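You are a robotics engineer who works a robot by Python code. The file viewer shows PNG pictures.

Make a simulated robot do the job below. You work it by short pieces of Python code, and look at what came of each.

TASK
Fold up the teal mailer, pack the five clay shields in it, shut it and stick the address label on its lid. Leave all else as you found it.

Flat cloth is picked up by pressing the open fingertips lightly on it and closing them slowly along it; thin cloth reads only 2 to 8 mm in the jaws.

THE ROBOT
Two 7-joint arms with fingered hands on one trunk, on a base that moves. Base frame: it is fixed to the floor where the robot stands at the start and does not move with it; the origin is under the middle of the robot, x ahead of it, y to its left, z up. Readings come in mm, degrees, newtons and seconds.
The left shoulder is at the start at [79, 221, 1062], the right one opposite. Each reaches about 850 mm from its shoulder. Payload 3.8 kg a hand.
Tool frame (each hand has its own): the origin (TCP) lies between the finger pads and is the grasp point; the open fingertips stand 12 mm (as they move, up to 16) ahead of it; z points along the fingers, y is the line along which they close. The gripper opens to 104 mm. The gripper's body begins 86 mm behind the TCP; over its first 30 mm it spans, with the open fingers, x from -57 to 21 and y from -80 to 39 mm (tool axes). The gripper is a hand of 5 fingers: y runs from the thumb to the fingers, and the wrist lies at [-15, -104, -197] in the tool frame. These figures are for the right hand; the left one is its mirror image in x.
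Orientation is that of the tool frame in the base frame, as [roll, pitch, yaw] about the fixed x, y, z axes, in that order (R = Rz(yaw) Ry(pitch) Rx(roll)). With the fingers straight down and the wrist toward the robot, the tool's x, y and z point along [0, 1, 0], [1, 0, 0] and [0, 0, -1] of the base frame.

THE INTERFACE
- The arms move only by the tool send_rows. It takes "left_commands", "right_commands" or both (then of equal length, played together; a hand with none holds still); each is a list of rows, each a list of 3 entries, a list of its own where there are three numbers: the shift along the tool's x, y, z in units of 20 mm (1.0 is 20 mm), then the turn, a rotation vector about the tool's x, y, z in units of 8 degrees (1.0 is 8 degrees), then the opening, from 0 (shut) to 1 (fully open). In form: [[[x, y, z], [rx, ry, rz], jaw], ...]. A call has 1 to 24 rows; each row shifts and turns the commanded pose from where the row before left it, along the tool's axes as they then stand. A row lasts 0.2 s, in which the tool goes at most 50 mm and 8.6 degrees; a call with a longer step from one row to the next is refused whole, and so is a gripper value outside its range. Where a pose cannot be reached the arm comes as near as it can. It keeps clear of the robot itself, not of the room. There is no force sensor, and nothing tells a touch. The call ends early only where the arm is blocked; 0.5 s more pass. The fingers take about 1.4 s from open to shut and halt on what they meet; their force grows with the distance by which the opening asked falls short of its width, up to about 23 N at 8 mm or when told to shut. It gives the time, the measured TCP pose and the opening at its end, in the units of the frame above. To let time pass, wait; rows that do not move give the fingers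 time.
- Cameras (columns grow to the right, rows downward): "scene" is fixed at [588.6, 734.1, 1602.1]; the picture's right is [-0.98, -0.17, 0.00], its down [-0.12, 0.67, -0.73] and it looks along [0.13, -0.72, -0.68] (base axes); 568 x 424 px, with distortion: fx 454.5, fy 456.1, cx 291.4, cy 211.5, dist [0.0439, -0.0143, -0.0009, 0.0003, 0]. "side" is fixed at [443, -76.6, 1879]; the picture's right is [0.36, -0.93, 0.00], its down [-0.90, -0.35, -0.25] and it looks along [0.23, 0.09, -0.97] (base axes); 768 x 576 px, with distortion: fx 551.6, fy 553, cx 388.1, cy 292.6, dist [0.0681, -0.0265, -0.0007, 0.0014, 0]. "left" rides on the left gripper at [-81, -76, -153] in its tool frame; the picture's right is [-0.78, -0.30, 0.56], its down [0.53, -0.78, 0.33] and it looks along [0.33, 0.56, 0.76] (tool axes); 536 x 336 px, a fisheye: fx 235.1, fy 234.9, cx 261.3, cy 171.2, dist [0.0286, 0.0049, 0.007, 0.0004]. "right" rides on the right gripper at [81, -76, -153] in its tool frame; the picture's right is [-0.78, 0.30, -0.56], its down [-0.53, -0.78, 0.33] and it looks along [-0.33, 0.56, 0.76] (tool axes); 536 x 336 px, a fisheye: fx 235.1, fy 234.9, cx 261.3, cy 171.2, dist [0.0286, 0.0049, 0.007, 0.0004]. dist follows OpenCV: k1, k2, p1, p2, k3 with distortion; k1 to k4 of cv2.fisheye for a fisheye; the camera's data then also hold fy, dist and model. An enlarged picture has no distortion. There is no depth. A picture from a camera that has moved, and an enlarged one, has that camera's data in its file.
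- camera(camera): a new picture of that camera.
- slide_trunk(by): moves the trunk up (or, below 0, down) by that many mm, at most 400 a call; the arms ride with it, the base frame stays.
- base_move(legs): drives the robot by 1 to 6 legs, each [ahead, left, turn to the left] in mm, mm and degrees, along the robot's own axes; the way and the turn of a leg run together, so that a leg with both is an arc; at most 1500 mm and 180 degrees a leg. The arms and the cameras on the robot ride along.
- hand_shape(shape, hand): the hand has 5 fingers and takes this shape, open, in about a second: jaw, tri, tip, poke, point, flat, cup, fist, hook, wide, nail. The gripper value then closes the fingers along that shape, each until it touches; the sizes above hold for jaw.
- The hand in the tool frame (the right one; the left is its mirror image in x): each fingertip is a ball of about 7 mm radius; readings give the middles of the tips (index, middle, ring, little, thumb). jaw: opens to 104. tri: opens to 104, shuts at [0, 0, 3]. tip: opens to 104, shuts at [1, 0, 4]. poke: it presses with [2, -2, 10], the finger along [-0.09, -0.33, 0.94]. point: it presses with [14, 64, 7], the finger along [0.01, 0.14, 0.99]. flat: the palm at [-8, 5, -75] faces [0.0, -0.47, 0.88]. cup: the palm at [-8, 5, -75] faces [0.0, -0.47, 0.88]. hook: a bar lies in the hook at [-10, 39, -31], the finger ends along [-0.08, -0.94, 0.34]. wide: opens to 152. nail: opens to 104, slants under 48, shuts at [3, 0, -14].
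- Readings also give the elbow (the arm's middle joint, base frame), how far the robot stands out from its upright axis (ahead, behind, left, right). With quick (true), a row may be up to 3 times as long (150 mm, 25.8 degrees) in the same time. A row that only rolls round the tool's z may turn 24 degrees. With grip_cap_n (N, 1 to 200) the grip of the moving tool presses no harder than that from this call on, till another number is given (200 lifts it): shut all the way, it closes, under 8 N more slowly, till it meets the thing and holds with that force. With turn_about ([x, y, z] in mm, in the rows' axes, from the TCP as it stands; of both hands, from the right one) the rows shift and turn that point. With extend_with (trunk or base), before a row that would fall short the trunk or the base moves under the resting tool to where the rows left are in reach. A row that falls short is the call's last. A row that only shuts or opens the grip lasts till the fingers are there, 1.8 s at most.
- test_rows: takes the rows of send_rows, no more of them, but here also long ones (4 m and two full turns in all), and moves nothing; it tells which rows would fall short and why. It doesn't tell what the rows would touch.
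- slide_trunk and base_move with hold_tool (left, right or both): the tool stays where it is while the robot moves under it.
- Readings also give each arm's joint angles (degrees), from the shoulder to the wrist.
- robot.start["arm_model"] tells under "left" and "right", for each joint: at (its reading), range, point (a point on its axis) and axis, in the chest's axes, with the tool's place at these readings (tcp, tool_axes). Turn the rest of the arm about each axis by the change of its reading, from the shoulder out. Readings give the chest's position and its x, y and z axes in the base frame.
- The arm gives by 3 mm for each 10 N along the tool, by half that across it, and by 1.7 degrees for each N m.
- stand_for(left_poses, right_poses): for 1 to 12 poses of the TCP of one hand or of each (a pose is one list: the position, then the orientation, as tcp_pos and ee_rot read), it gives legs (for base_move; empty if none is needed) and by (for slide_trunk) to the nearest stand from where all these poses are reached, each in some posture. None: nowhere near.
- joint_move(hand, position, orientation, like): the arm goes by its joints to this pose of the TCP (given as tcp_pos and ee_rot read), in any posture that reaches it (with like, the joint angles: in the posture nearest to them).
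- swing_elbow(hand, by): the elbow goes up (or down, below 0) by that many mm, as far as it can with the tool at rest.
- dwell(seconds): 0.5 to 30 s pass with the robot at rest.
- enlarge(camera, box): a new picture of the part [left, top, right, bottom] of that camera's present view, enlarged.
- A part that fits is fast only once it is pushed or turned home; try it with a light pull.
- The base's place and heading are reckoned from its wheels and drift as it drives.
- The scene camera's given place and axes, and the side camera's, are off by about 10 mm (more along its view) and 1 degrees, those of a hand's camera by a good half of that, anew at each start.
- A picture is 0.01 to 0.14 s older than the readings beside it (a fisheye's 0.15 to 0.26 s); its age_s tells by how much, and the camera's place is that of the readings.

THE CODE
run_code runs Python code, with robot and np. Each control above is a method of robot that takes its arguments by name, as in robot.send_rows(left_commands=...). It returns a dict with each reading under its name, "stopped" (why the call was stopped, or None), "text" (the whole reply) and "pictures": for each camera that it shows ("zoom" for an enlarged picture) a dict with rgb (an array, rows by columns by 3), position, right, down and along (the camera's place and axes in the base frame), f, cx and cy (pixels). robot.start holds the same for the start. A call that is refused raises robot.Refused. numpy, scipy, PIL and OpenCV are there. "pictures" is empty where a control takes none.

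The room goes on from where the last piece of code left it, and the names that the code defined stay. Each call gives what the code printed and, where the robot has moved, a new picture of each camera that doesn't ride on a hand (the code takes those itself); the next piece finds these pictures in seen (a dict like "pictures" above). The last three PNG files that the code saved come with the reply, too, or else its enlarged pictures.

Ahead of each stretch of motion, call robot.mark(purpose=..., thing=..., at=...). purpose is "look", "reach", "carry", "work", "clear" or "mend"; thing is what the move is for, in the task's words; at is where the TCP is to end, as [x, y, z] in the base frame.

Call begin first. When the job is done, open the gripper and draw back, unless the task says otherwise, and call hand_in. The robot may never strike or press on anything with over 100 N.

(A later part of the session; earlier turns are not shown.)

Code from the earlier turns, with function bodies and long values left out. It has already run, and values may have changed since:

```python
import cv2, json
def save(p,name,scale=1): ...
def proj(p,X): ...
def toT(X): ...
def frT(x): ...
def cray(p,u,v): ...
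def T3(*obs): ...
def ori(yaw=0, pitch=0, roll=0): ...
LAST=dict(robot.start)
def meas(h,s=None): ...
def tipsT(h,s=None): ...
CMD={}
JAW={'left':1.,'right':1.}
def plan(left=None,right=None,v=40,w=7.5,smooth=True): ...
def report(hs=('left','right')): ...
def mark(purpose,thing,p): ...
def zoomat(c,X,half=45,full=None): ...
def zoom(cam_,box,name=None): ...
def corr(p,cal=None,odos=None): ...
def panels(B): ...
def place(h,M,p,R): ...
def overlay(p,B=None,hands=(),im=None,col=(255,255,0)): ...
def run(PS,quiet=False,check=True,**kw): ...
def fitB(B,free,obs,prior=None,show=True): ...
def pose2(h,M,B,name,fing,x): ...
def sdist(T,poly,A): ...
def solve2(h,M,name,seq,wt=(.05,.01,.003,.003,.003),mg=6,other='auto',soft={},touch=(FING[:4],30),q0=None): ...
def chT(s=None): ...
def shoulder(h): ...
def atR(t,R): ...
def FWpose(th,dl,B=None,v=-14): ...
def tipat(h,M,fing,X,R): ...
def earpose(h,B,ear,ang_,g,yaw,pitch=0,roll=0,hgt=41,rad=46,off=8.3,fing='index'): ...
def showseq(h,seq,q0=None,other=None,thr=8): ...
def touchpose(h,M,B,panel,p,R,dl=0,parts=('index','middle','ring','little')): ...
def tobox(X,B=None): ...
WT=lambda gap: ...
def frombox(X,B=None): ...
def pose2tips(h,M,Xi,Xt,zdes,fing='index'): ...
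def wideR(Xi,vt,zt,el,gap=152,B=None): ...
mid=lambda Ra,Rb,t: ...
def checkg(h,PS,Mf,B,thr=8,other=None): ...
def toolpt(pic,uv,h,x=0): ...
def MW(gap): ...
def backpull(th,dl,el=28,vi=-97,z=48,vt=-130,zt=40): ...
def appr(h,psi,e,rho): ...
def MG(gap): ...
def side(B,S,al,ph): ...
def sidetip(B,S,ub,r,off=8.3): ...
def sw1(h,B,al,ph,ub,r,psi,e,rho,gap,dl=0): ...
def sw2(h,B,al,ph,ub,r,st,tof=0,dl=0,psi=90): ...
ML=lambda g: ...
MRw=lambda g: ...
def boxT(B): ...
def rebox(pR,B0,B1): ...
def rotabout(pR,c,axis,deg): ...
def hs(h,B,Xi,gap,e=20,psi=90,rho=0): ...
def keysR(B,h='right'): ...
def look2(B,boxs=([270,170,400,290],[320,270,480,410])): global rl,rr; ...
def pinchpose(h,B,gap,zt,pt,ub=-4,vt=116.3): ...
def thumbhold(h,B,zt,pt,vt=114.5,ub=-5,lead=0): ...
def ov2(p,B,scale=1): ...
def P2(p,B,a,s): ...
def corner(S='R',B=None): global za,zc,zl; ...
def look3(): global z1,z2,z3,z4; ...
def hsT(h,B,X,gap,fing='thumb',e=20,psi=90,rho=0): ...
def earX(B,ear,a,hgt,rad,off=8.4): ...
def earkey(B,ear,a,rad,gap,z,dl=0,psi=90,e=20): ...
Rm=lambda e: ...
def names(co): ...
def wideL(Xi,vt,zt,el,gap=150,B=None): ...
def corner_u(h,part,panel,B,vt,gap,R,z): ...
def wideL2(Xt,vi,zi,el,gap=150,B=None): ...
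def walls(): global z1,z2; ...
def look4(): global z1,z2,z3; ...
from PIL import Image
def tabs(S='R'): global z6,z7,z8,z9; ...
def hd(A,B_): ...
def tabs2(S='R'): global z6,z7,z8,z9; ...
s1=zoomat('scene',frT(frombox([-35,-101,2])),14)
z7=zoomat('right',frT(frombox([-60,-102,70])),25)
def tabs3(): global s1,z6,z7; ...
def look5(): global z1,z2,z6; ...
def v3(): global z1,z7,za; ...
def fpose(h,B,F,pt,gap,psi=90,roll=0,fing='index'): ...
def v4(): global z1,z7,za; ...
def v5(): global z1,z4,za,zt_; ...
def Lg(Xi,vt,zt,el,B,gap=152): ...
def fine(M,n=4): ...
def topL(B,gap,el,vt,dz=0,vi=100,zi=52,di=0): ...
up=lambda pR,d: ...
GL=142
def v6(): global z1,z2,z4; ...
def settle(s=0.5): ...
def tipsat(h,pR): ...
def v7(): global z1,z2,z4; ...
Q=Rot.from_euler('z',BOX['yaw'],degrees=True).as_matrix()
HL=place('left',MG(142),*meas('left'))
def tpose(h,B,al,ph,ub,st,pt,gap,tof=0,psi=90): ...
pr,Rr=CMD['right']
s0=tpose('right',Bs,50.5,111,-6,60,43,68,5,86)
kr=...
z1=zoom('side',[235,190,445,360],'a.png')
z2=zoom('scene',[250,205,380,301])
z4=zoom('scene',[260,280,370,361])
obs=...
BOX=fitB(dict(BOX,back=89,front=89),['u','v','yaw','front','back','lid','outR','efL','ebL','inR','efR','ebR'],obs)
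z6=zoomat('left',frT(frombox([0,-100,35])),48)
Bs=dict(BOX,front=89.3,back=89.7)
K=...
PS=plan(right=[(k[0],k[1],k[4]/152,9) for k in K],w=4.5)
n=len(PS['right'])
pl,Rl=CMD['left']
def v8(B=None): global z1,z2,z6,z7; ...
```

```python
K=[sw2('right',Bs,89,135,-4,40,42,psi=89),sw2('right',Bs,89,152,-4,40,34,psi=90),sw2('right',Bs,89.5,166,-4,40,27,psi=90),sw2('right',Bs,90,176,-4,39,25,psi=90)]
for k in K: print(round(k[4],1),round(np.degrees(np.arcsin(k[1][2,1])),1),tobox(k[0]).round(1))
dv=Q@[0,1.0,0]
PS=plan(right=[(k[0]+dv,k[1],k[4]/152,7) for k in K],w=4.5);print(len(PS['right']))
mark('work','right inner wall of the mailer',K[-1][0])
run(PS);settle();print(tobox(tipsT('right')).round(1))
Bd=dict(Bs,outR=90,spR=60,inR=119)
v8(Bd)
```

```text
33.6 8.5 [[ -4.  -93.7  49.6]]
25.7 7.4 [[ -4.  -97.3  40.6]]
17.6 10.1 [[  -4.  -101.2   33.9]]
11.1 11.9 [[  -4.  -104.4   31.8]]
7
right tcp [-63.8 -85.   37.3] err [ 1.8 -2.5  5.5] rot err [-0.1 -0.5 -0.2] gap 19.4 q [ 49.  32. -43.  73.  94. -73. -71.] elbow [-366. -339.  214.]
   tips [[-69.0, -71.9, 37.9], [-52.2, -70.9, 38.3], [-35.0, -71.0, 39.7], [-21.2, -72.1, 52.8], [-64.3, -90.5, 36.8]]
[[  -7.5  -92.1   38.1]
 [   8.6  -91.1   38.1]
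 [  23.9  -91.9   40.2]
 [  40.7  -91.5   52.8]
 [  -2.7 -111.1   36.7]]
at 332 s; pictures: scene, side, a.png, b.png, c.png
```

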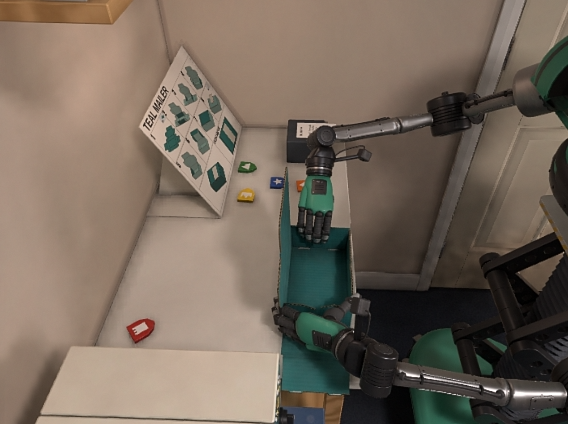

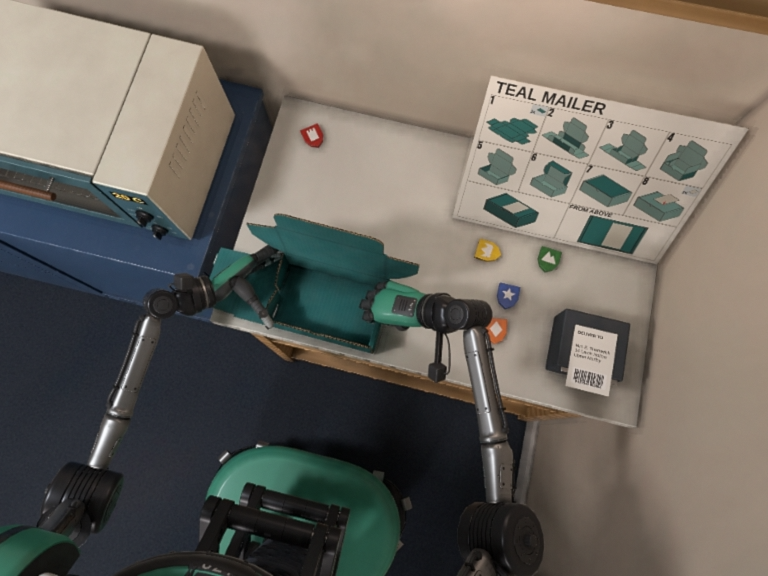

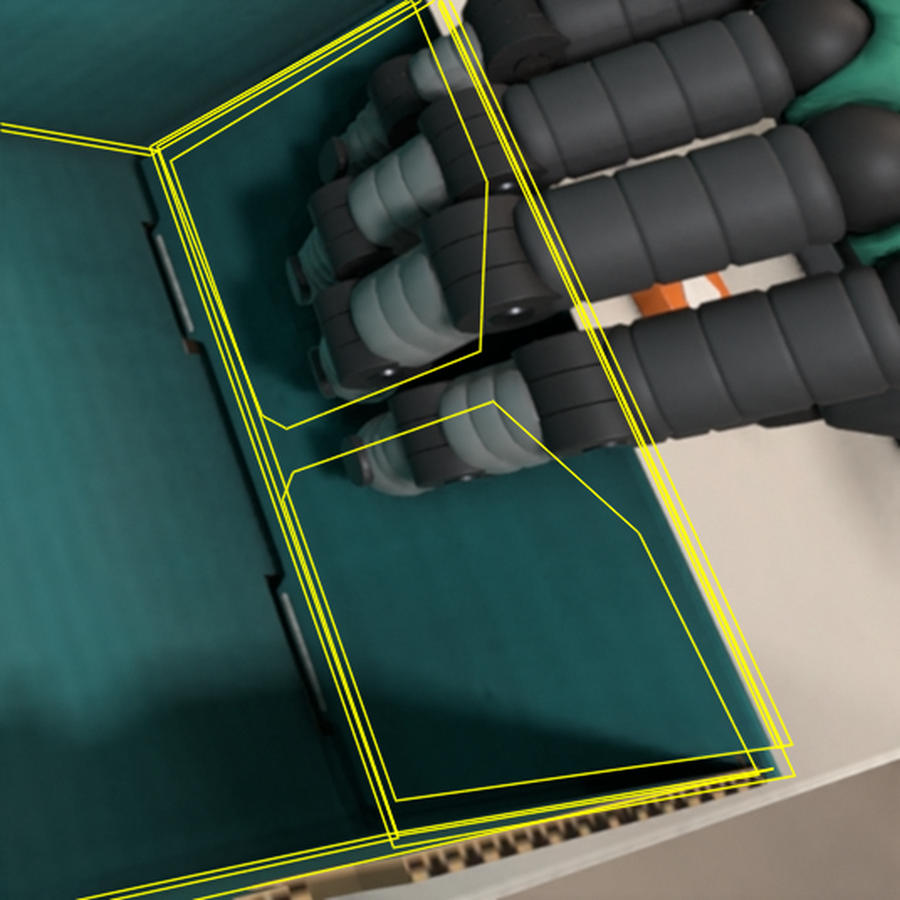

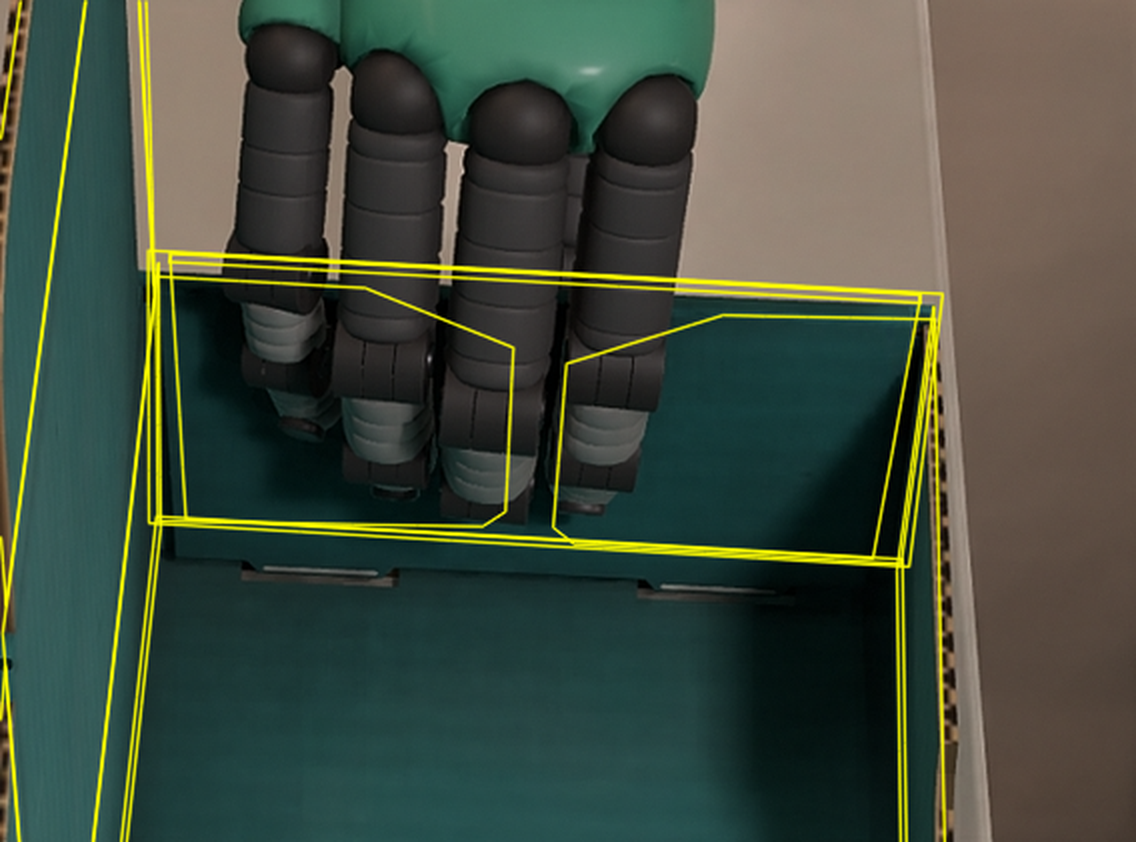

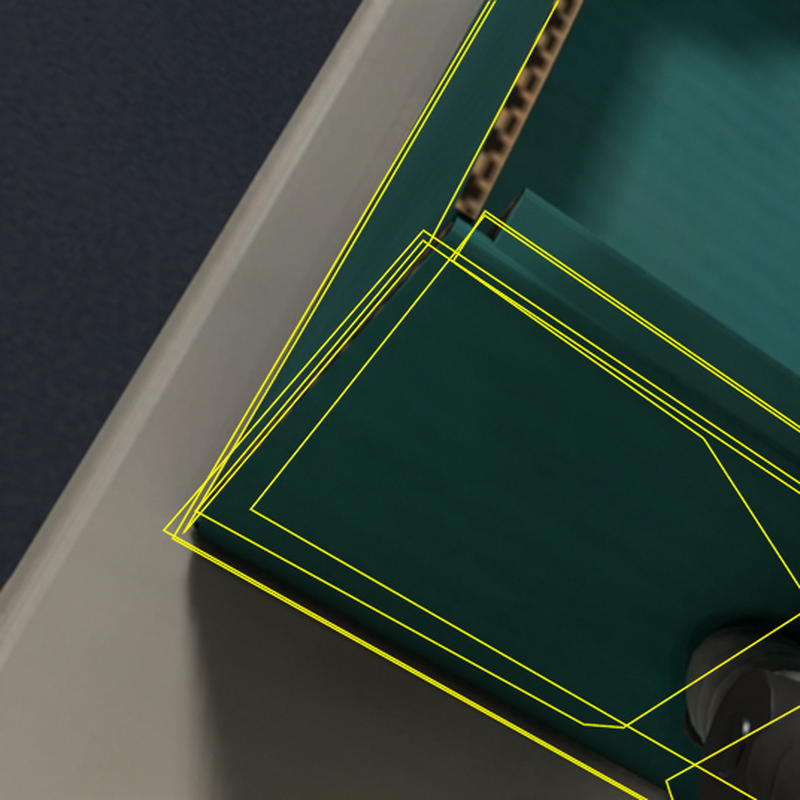

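```python
report()
def v9():
    global s1,s2,z6,z7
    s1=zoomat('scene',frT(frombox([-35,-101,2])),11);s2=zoomat('scene',frT(frombox([35,-101,2])),11)
    z6=zoomat('left',frT(frombox([-35,-100,4])),16);z7=zoomat('right',frT(frombox([-60,-102,70])),20)
    Image.fromarray(np.hstack([s2['rgb'],s1['rgb']])).save('a.png');Image.fromarray(z6['rgb']).resize((700,700),Image.LANCZOS).save('b.png');Image.fromarray(z7['rgb']).resize((700,700),Image.LANCZOS).save('c.png')
BOX['v']+=4
v9()
```

```text
left tcp [-53.6 103.7  57.1] err [-0.   3.2  5.8] rot err [0.  0.9 0.1] gap 142.1 q [ 17.  12.  -4.  88.  70. -58.  21.] elbow [-475.  306.  111.]
   tips [[25.1, 111.0, 53.0], [21.3, 115.6, 37.1], [20.1, 125.9, 23.7], [13.6, 151.6, 15.7], [-131.0, 112.1, 73.2]]
right tcp [-64.  -84.7  37.2] err [ 1.6 -2.2  5.4] rot err [-0.2 -0.4  0. ] gap 18.9 q [ 49.  32. -43.  73.  94. -73. -71.] elbow [-366. -339.  214.]
   tips [[-68.7, -71.1, 38.1], [-52.5, -70.6, 38.1], [-37.3, -72.0, 40.2], [-20.5, -72.2, 52.8], [-64.5, -90.2, 36.7]]
at 332 s; pictures: a.png, b.png, c.png
```

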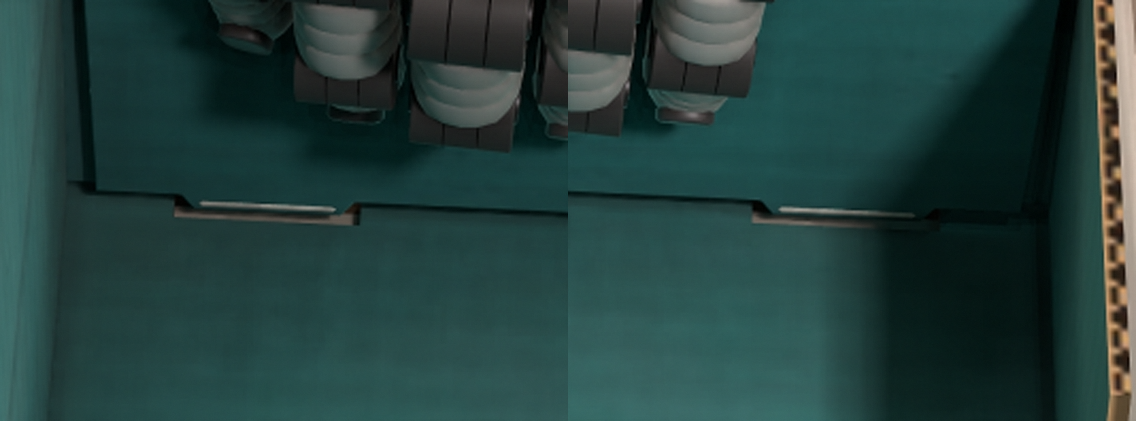

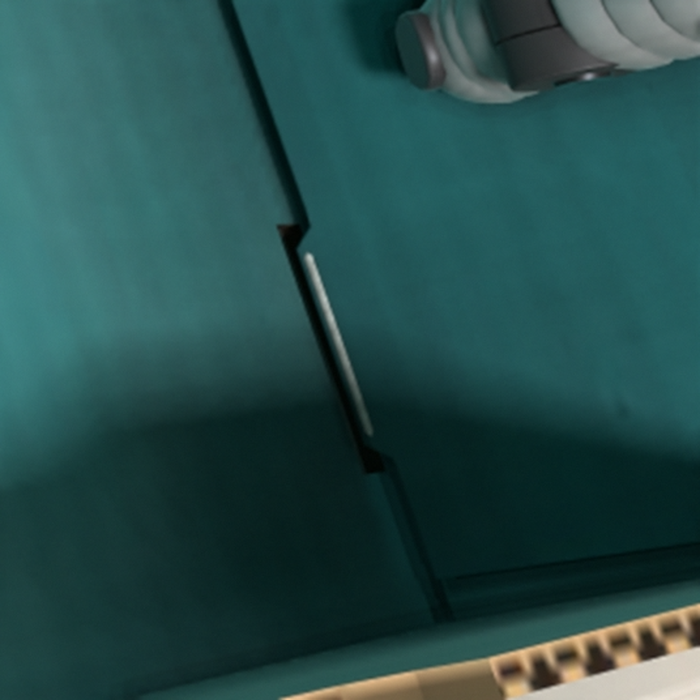

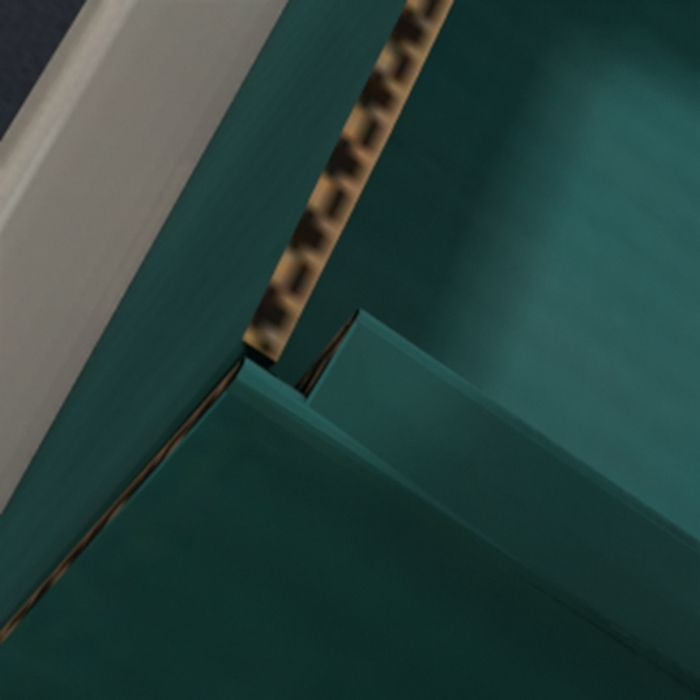

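```python
base_s=(s1,s2,z6,z7)
z8=zoomat('left',frT(frombox([-60,-102,70])),14);z9=zoomat('scene',frT(frombox([0,-101,70])),32)
Image.fromarray(z8['rgb']).resize((700,700),Image.LANCZOS).save('a.png');save(z9,'b.png',2)
print(np.array(LAST['right_fingertips']))
Bd=dict(BOX,front=89.3,back=90,outR=90,spR=60,inR=119)
M=fine(MG(5));pm,Rm_=meas('right')
print(tobox(pm))
for pt in (12,20,25,30,35):
    row=[]
    for z in (37,33,29,25,21,17):
        R=ori(BOX['yaw']+90,pt);p=frombox([-4,-105.2,z])-R[:,2]*3.3
        HS=place('right',M,p,R);A=tobox(np.vstack([HS[k][:,:3] for k in('index','middle','ring')]));r=np.hstack([HS[k][:,3] for k in('index','middle','ring')])
        d=np.hypot(A[:,1]+102.3,A[:,2]-70.6)-1.3-r;i=d.argmin();row.append((round(float(d[i]),1),int(np.degrees(np.arctan2(A[i,2]-70.6,A[i,1]+102.3)))))
    print(pt,row)
```

```text
[[  5.1  13.4   1.8]
 [-11.   14.4   2.1]
 [-26.3  14.    0. ]
 [-43.2  16.9 -12.1]
 [  0.3  -5.5  -0.6]]
[[  -2.2 -109.6   37.2]]
12 [(11.2, -13), (12.3, -13), (11.0, 21), (9.5, 20), (7.9, 22), (6.4, 21)]
20 [(6.5, -7), (7.0, -7), (5.9, 28), (3.9, 31), (1.9, 31), (-0.1, 30)]
25 [(3.6, -2), (3.8, -2), (3.0, 37), (0.7, 32), (-1.6, 32), (-3.9, 31)]
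30 [(0.7, 4), (0.5, 3), (0.3, 2), (-2.3, 39), (-4.9, 41), (-7.4, 46)]
35 [(-2.2, 4), (-2.7, 3), (-3.3, 11), (-5.0, 50), (-7.9, 43), (-10.4, 113)]
at 332 s; pictures: a.png, b.png
```

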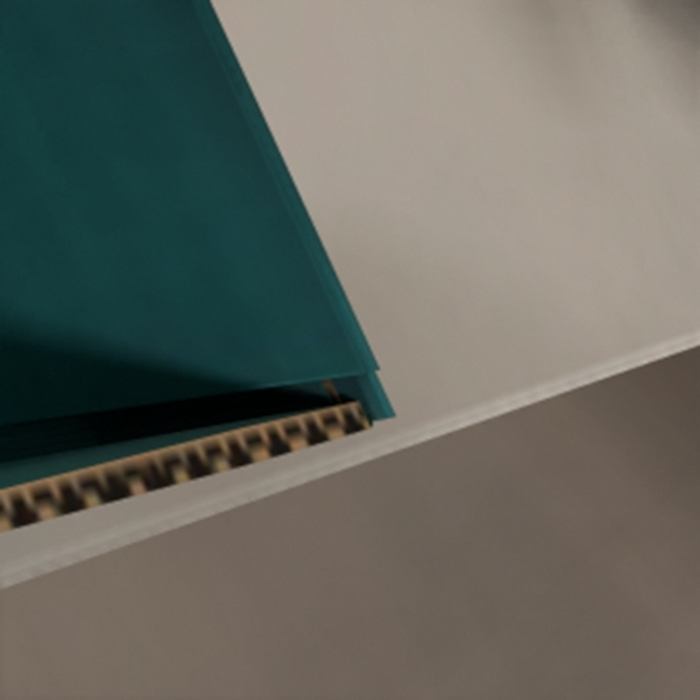

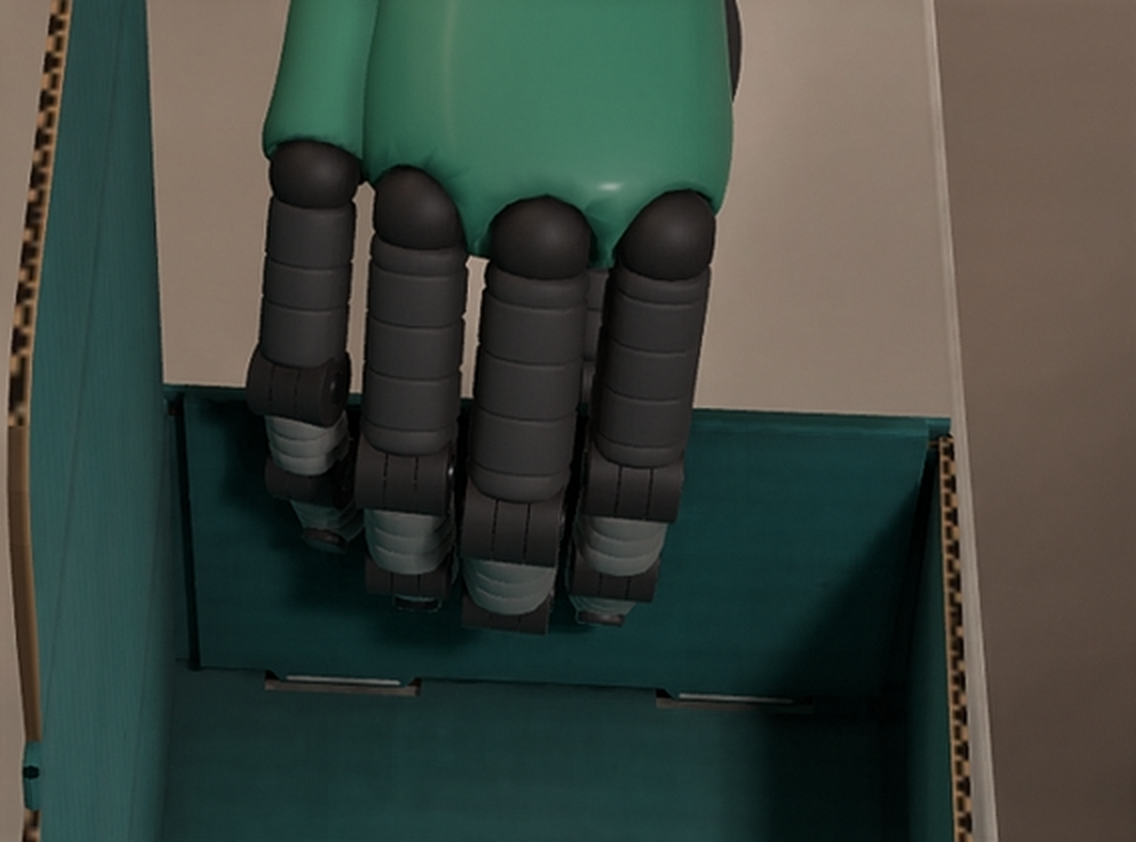

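```python
k=536/700
A_,e1=T3((z8,379*k,369*k),(z7,359*k,310*k));B_,e2=T3((z8,395*k,416*k),(z7,243*k,358*k))
print(tobox(A_),e1,tobox(B_),e2)
for uv in ((359,310),(308,402),(243,358)):
    o,d=cray(z7,uv[0]*k,uv[1]*k)[:2];o_=tobox(toT(o))[0];d_=tobox(toT(o+d))[0]-o_
    print(uv,[ (o_+d_*(u0-o_[0])/d_[0]).round(1).tolist() for u0 in(-63,-64,-65,-67,-68)])
print(o_)
```

```text
[[ -62.5 -101.4   72.6]] [1.1, 1.1] [[ -66.7 -107.3   69.6]] [1.0, 1.0]
(359, 310) [[-63.0, -109.9, 80.2], [-64.0, -115.0, 84.8], [-65.0, -120.2, 89.5], [-67.0, -130.5, 98.7], [-68.0, -135.7, 103.3]]
(308, 402) [[-63.0, -116.7, 78.7], [-64.0, -121.5, 83.4], [-65.0, -126.4, 88.1], [-67.0, -136.1, 97.5], [-68.0, -140.9, 102.2]]
(243, 358) [[-63.0, -91.5, 54.3], [-64.0, -97.5, 60.1], [-65.0, -103.5, 66.0], [-67.0, -115.6, 77.7], [-68.0, -121.7, 83.5]]
[ -84.2 -219.4  178.2]
at 332 s; pictures: none, as the robot has not moved
```

```python
pr,Rr=CMD['right'];tp=tipsT('right');pm,_=meas('right')
cP=(tp[4]+(tp[0]+tp[1])/2)/2+(pr-pm)
gR=JAW['right'];print(gR*152)
rows=[]
for t in (.2,.45,.7,.9,1):
    a=rotabout((pr,Rr),cP,Q[:,0],17*t);rows.append((a[0]+[0,0,-6*t],a[1],gR))
print(np.degrees(np.arcsin(rows[-1][1][2,1])))
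mark('work','right inner wall of the mailer',rows[-1][0])
run({'right':rows});settle();print(tobox(tipsT('right')).round(1))
def v10():
    global s1,z6,z7,z8,z9
    s1=zoomat('scene',frT(frombox([35,-101,2])),11);z9=zoomat('scene',frT(frombox([0,-101,40])),32)
    z6=zoomat('left',frT(frombox([-35,-100,4])),16);z8=zoomat('left',frT(frombox([-60,-102,70])),14);z7=zoomat('right',frT(frombox([-60,-102,70])),20)
    Image.fromarray(np.hstack([z6['rgb'],z8['rgb']])).save('a.png')
    Image.fromarray(np.hstack([s1['rgb'],z9['rgb']])).save('b.png');Image.fromarray(z7['rgb']).save('c.png')
v10()
```

```text
11.058757629741109
28.922217787788238
right tcp [-64.6 -84.5  34.8] err [ 1.  -2.2 10.2] rot err [-0.7 -0.2  0.8] gap 18.8 q [ 44.  29. -34.  64. 107. -76. -86.] elbow [-379. -326.  191.]
   tips [[-70.8, -70.0, 37.9], [-52.8, -70.5, 38.4], [-35.7, -70.9, 40.7], [-22.6, -71.1, 56.8], [-64.7, -89.1, 34.9]]
[[  -9.4  -95.    37.5]
 [   8.6  -95.    37.9]
 [  25.   -94.4   42.2]
 [  38.7  -94.6   57.8]
 [  -2.3 -113.7   35.3]]
at 334 s; pictures: scene, side, a.png, b.png, c.png
```

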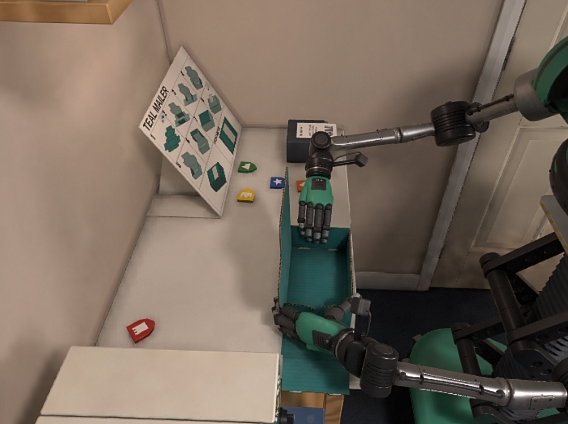

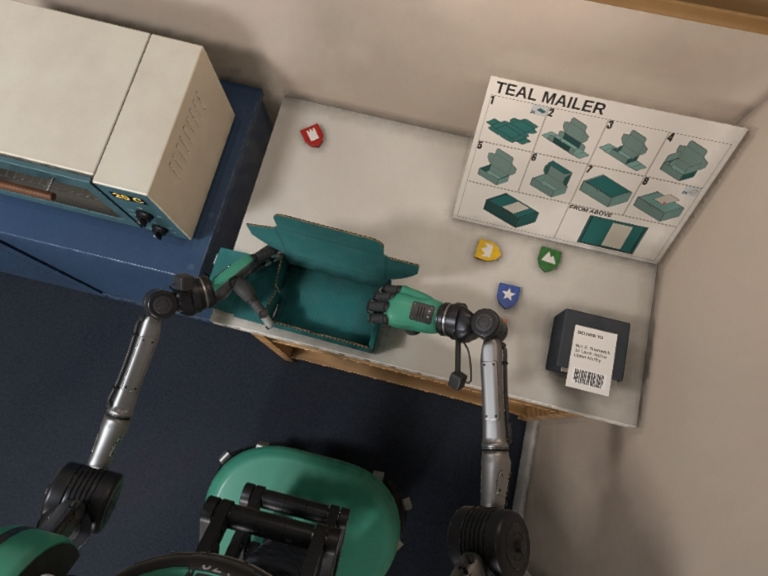

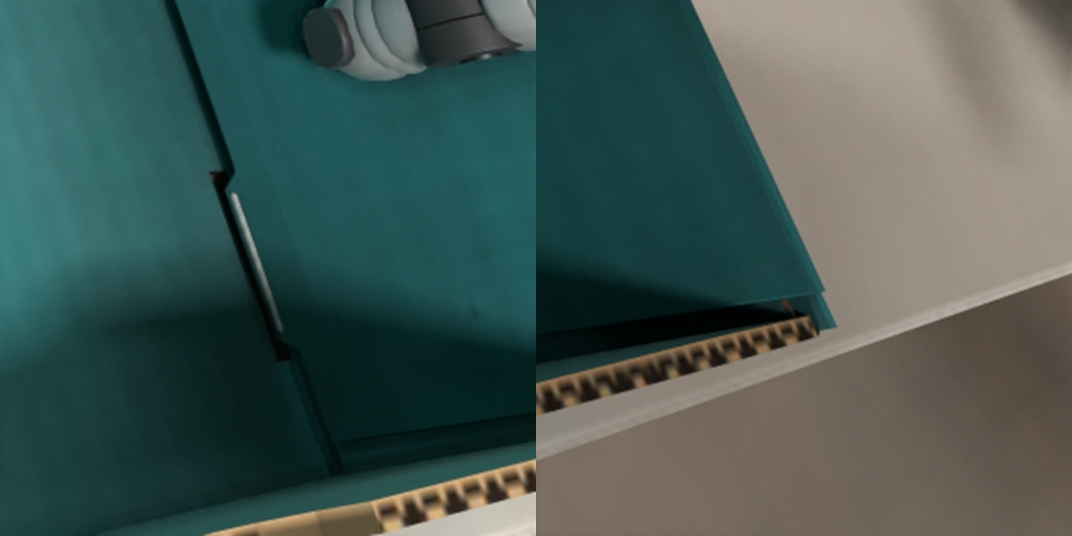

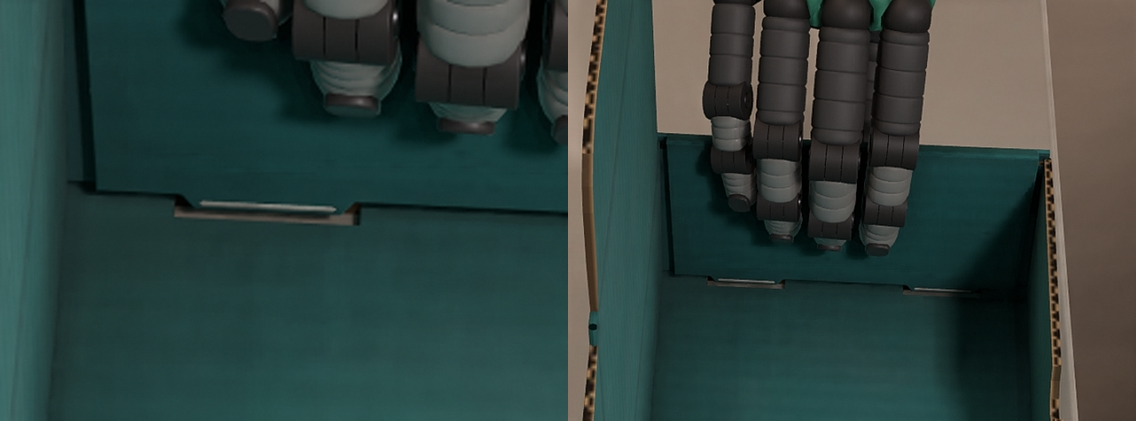

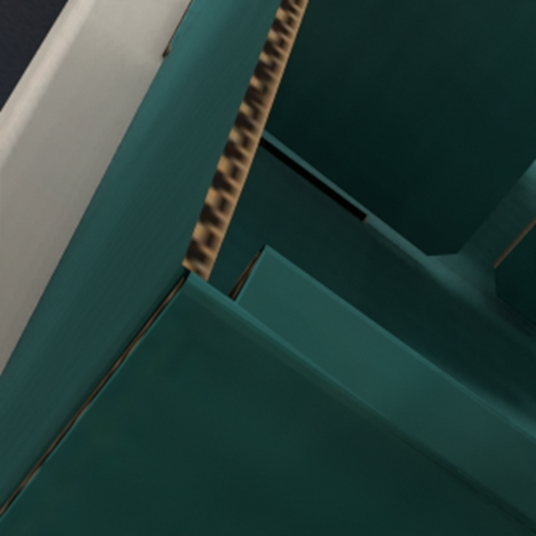

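```python
from scipy.ndimage import map_coordinates
def warp(p,us,vs,z=2.5,B=None):
    U,V=np.meshgrid(us,vs);T_=panels(B or BOX)['base'][0]
    X=np.c_[U.ravel(),V.ravel(),np.zeros(U.size)]@T_[:3,:3].T+T_[:3,3];X[:,2]=z
    uv=proj(corr(p),frT(X));im=np.stack([map_coordinates(p['rgb'][...,c].astype(float),[uv[:,1],uv[:,0]],order=1) for c in range(3)],-1).reshape(U.shape+(3,))
    c=tobox(toT(corr(p)['position']),B)[0];return im,np.degrees(np.arctan2(c[2]-z,abs(c[1]-vs.mean())))
def tabview(ub=35,s=-1,cams=('scene','left'),names='a.png'):
    out=[]
    for c in cams:
        z=zoomat(c,frT(frombox([ub,s*101,3])),9 if c=='scene' else 16)
        im,el=warp(z,np.arange(ub-22,ub+22,0.05),s*np.arange(114,94,-0.05));print(c,'elev',round(el,1),z['f'])
        im=np.clip((im/np.percentile(im,99.5))**0.7*255,0,255).astype(np.uint8).copy()
        for i in range(0,400,20): cv2.line(im,(0,i),(12 if i%100 else 30,i),(255,255,0),1)
        out.append(im)
    Image.fromarray(np.vstack(out)).save(names)
tabview(35);tabview(-35,names='b.png')
```

```text
scene elev 47.3 7188.2
left elev 33.8 1999.6
scene elev 47.3 7188.2
left elev 33.8 1999.6
at 334 s; pictures: a.png, b.png
```

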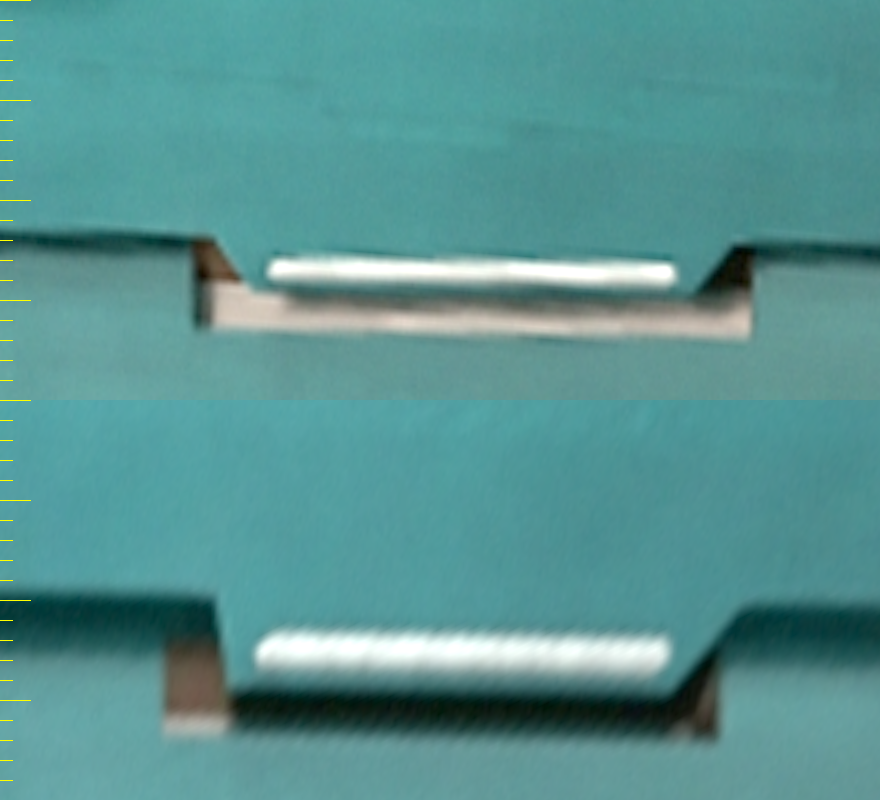

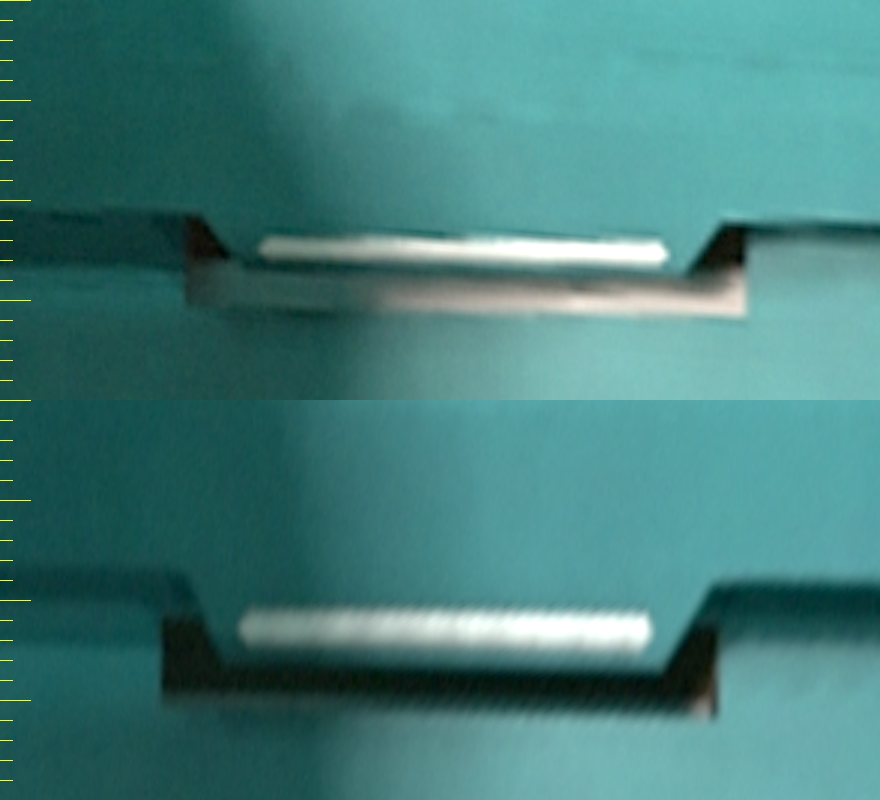

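```python
pr,Rr=CMD['right']
run({'right':[(pr,Rr,gR)]*4},grip_cap_n=13);settle();print(tobox(tipsT('right')).round(1))
tabview(35)
z9=zoomat('scene',frT(frombox([0,-101,40])),32);z8=zoomat('left',frT(frombox([-60,-102,70])),14);save(z9,'b.png');save(z8,'c.png')
```

```text
right tcp [-64.4 -84.7  34.3] err [ 1.1 -2.4  9.7] rot err [-0.3 -0.5  0.1] gap 20.7 q [ 44.  29. -34.  64. 107. -75. -86.] elbow [-379. -330.  195.]
   tips [[-69.8, -70.4, 39.0], [-52.5, -70.9, 38.0], [-36.3, -71.3, 41.7], [-21.8, -69.6, 56.8], [-65.2, -89.0, 33.7]]
[[  -8.2  -95.    39.3]
 [   9.1  -94.9   38.3]
 [  25.3  -94.8   42. ]
 [  39.7  -92.5   57.2]
 [  -3.  -113.4   34. ]]
scene elev 47.3 7188.2
left elev 33.8 1999.6
at 336 s; pictures: scene, side, a.png, b.png, c.png
```

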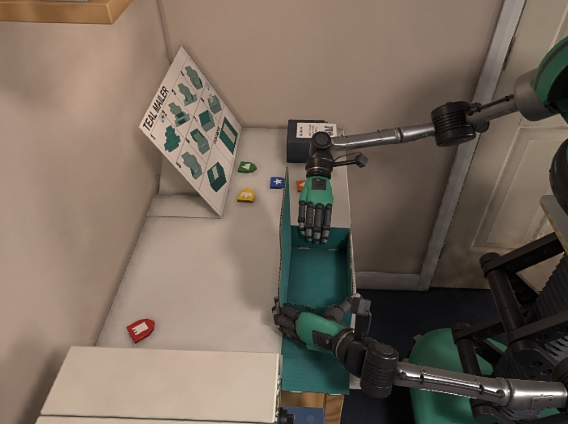

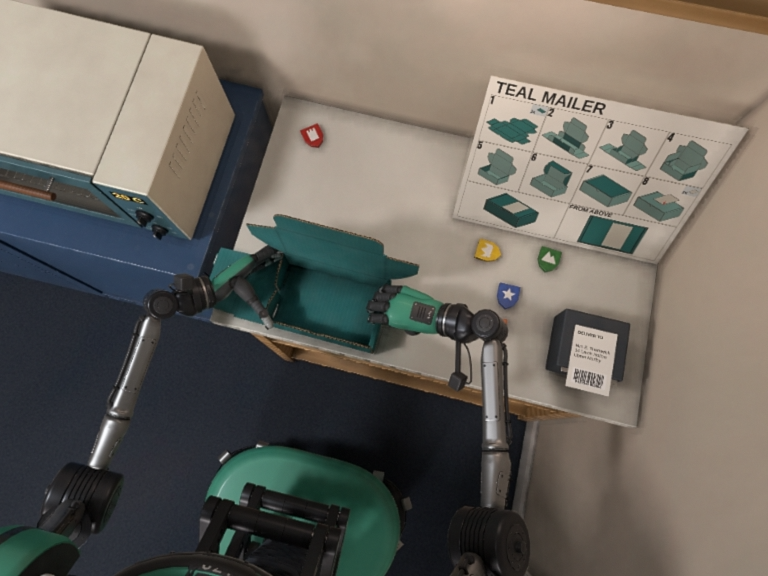

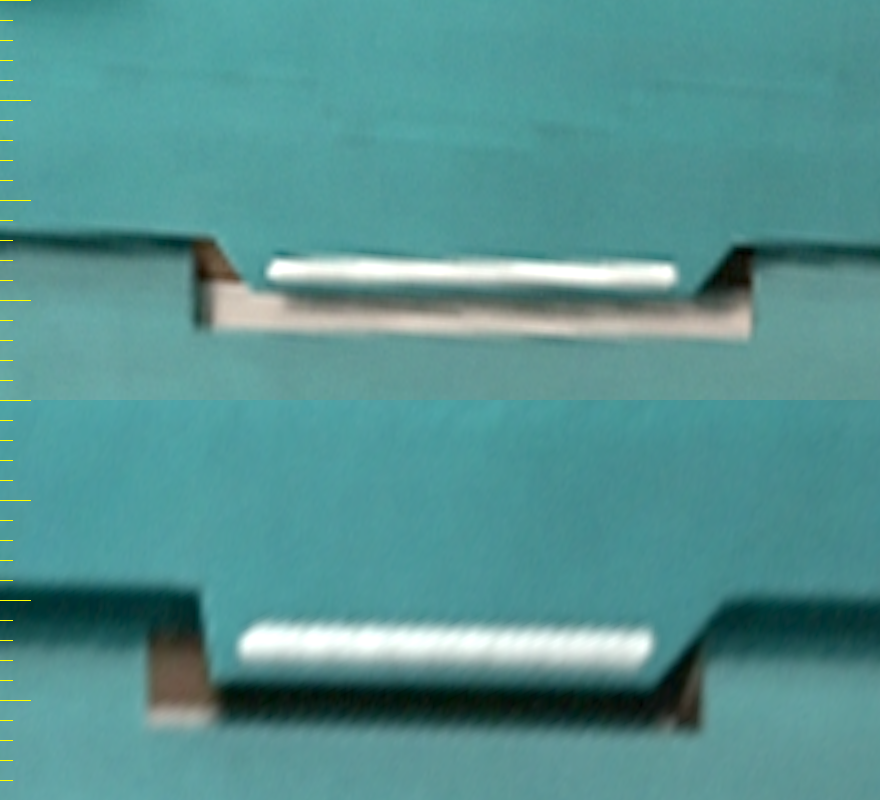

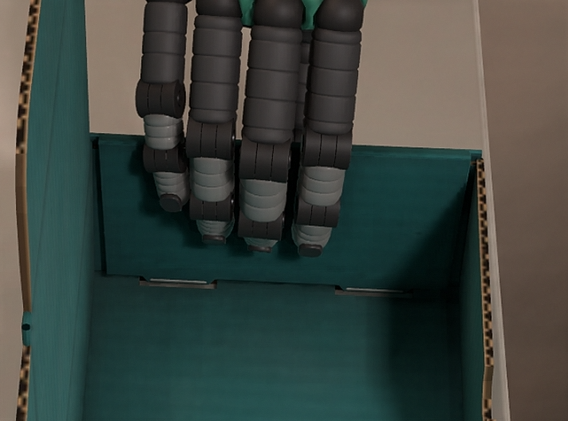

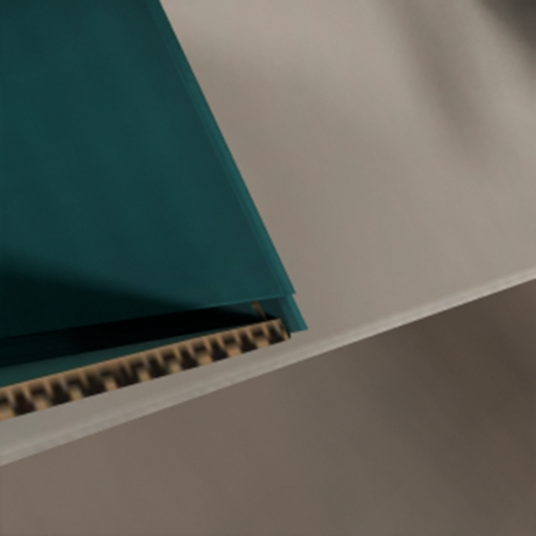

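```python
pr,Rr=CMD['right']
run({'right':[(pr,Rr,15/152)]*3},grip_cap_n=6);settle();print(tobox(tipsT('right')).round(1));print(LAST['right_fingertips'])
tabview(35)
z9=zoomat('scene',frT(frombox([0,-101,40])),32);z8=zoomat('left',frT(frombox([0,-102,45])),48);save(z9,'b.png',1.5);save(z8,'c.png',1.5)
```

```text
right tcp [-64.5 -82.8  29.4] err [ 1.1 -0.5  4.8] rot err [ 0.1 -0.5 -0. ] gap 19.2 q [ 43.  29. -34.  64. 107. -75. -87.] elbow [-378. -324.  194.]
   tips [[-70.5, -67.7, 34.5], [-52.3, -66.6, 33.8], [-36.6, -68.7, 36.5], [-22.2, -66.4, 54.1], [-65.1, -89.8, 25.2]]
[[  -9.3  -92.8   34.5]
 [   8.8  -91.    33.8]
 [  24.6  -92.6   36.5]
 [  38.9  -89.7   54.1]
 [  -3.1 -114.7   25.2]]
[[6.5, 15.4, 2.7], [-11.6, 16.6, 4.3], [-27.4, 16.5, 1.3], [-41.8, 27.5, -12.7], [0.4, -8.2, 0.2]]
scene elev 47.3 7188.2
left elev 33.7 1999.6
at 337 s; pictures: scene, side, a.png, b.png, c.png
```

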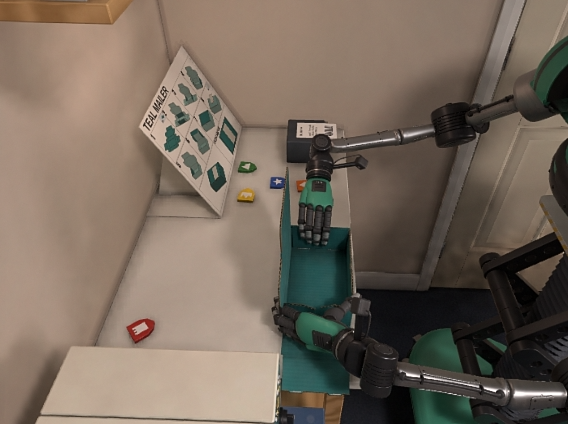

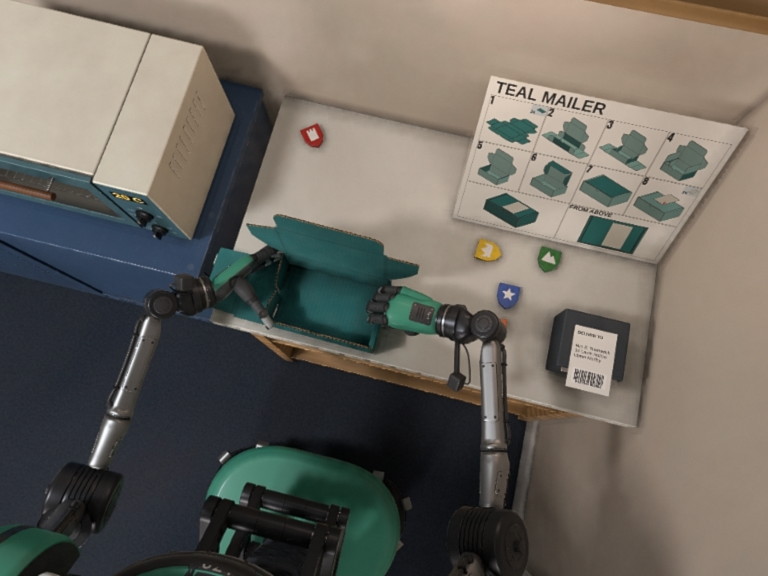

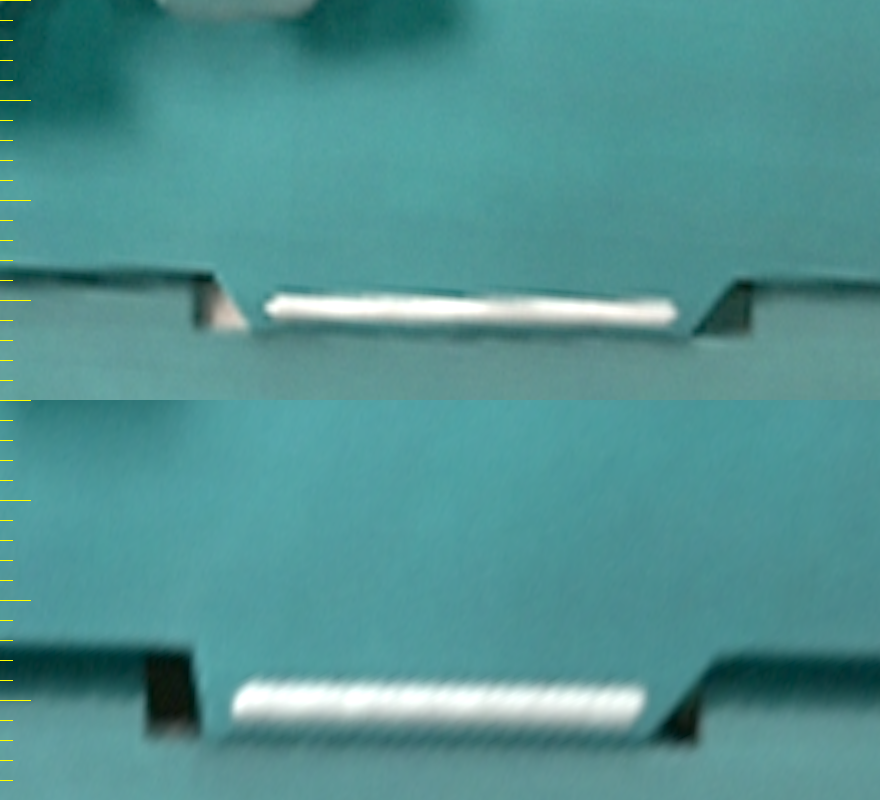

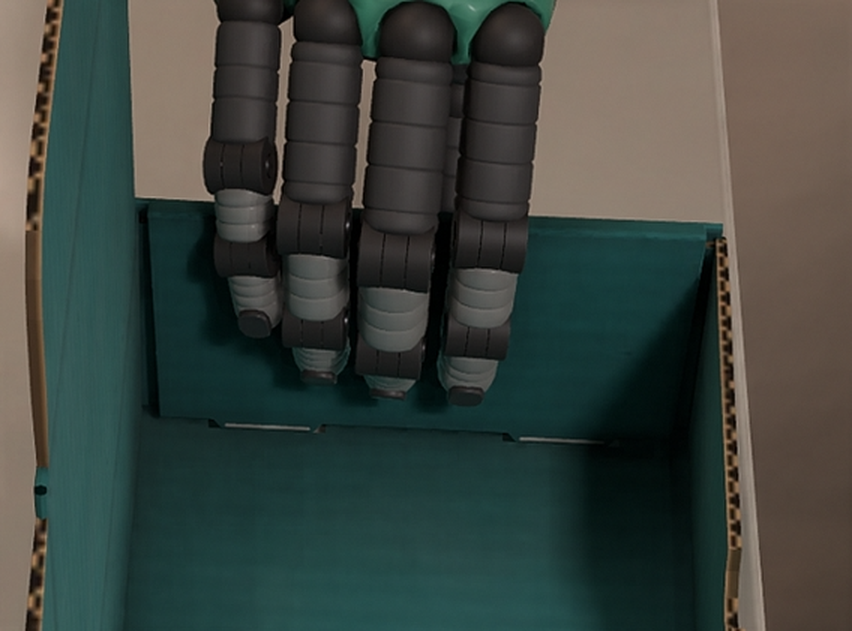

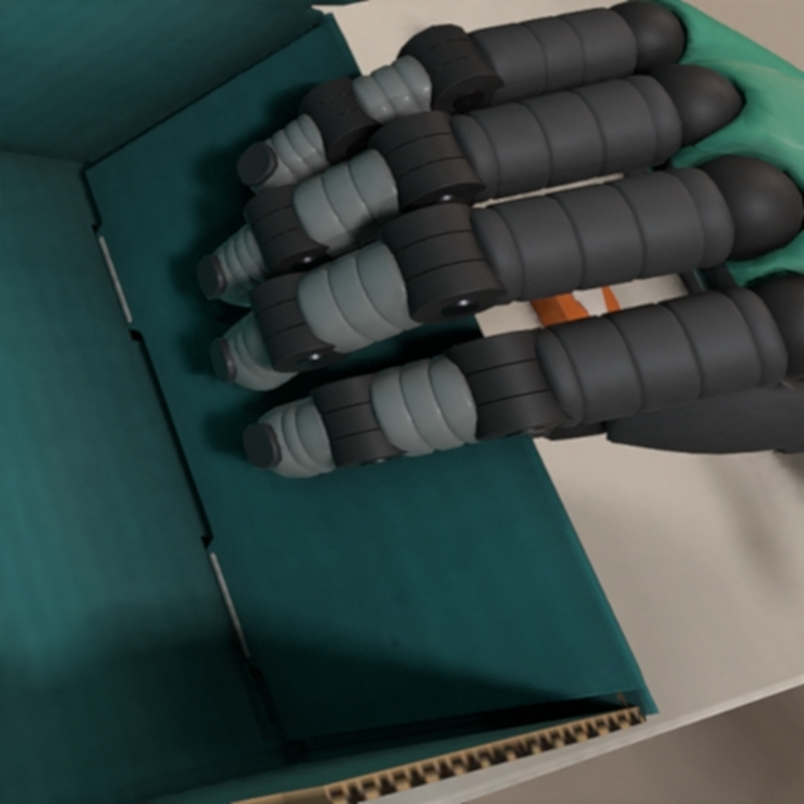

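```python
pr,Rr=CMD['right']
run({'right':[(pr+[0,0,-5*t],Rr,15/152) for t in(.35,.7,1)]});settle();print(tobox(tipsT('right')).round(1));print(LAST['right_fingertips'])
tabview(35)
z9=zoomat('scene',frT(frombox([0,-101,40])),32);z8=zoomat('left',frT(frombox([0,-102,45])),48);save(z9,'b.png',1.5);save(z8,'c.png',1.5)
```

```text
right tcp [-65.9 -82.4  27.3] err [-0.3 -0.1  7.7] rot err [ 0.2 -0.4 -0.1] gap 19.3 q [ 44.  30. -36.  63. 109. -74. -88.] elbow [-375. -326.  193.]
   tips [[-70.9, -66.7, 32.9], [-53.7, -66.2, 31.7], [-37.5, -67.1, 34.9], [-24.1, -65.3, 51.5], [-66.5, -89.4, 23.1]]
[[  -9.   -89.4   31.9]
 [   7.3  -90.8   31.4]
 [  23.4  -91.1   34.6]
 [  36.9  -87.3   52.4]
 [  -3.9 -115.5   22.6]]
[[4.7, 18.1, 4.4], [-11.6, 16.6, 4.3], [-27.8, 17.9, 1.4], [-41.3, 29.8, -12.2], [-0.4, -9.2, -0.1]]
scene elev 47.3 7188.2
left elev 33.8 1999.6
at 339 s; pictures: scene, side, a.png, b.png, c.png
```

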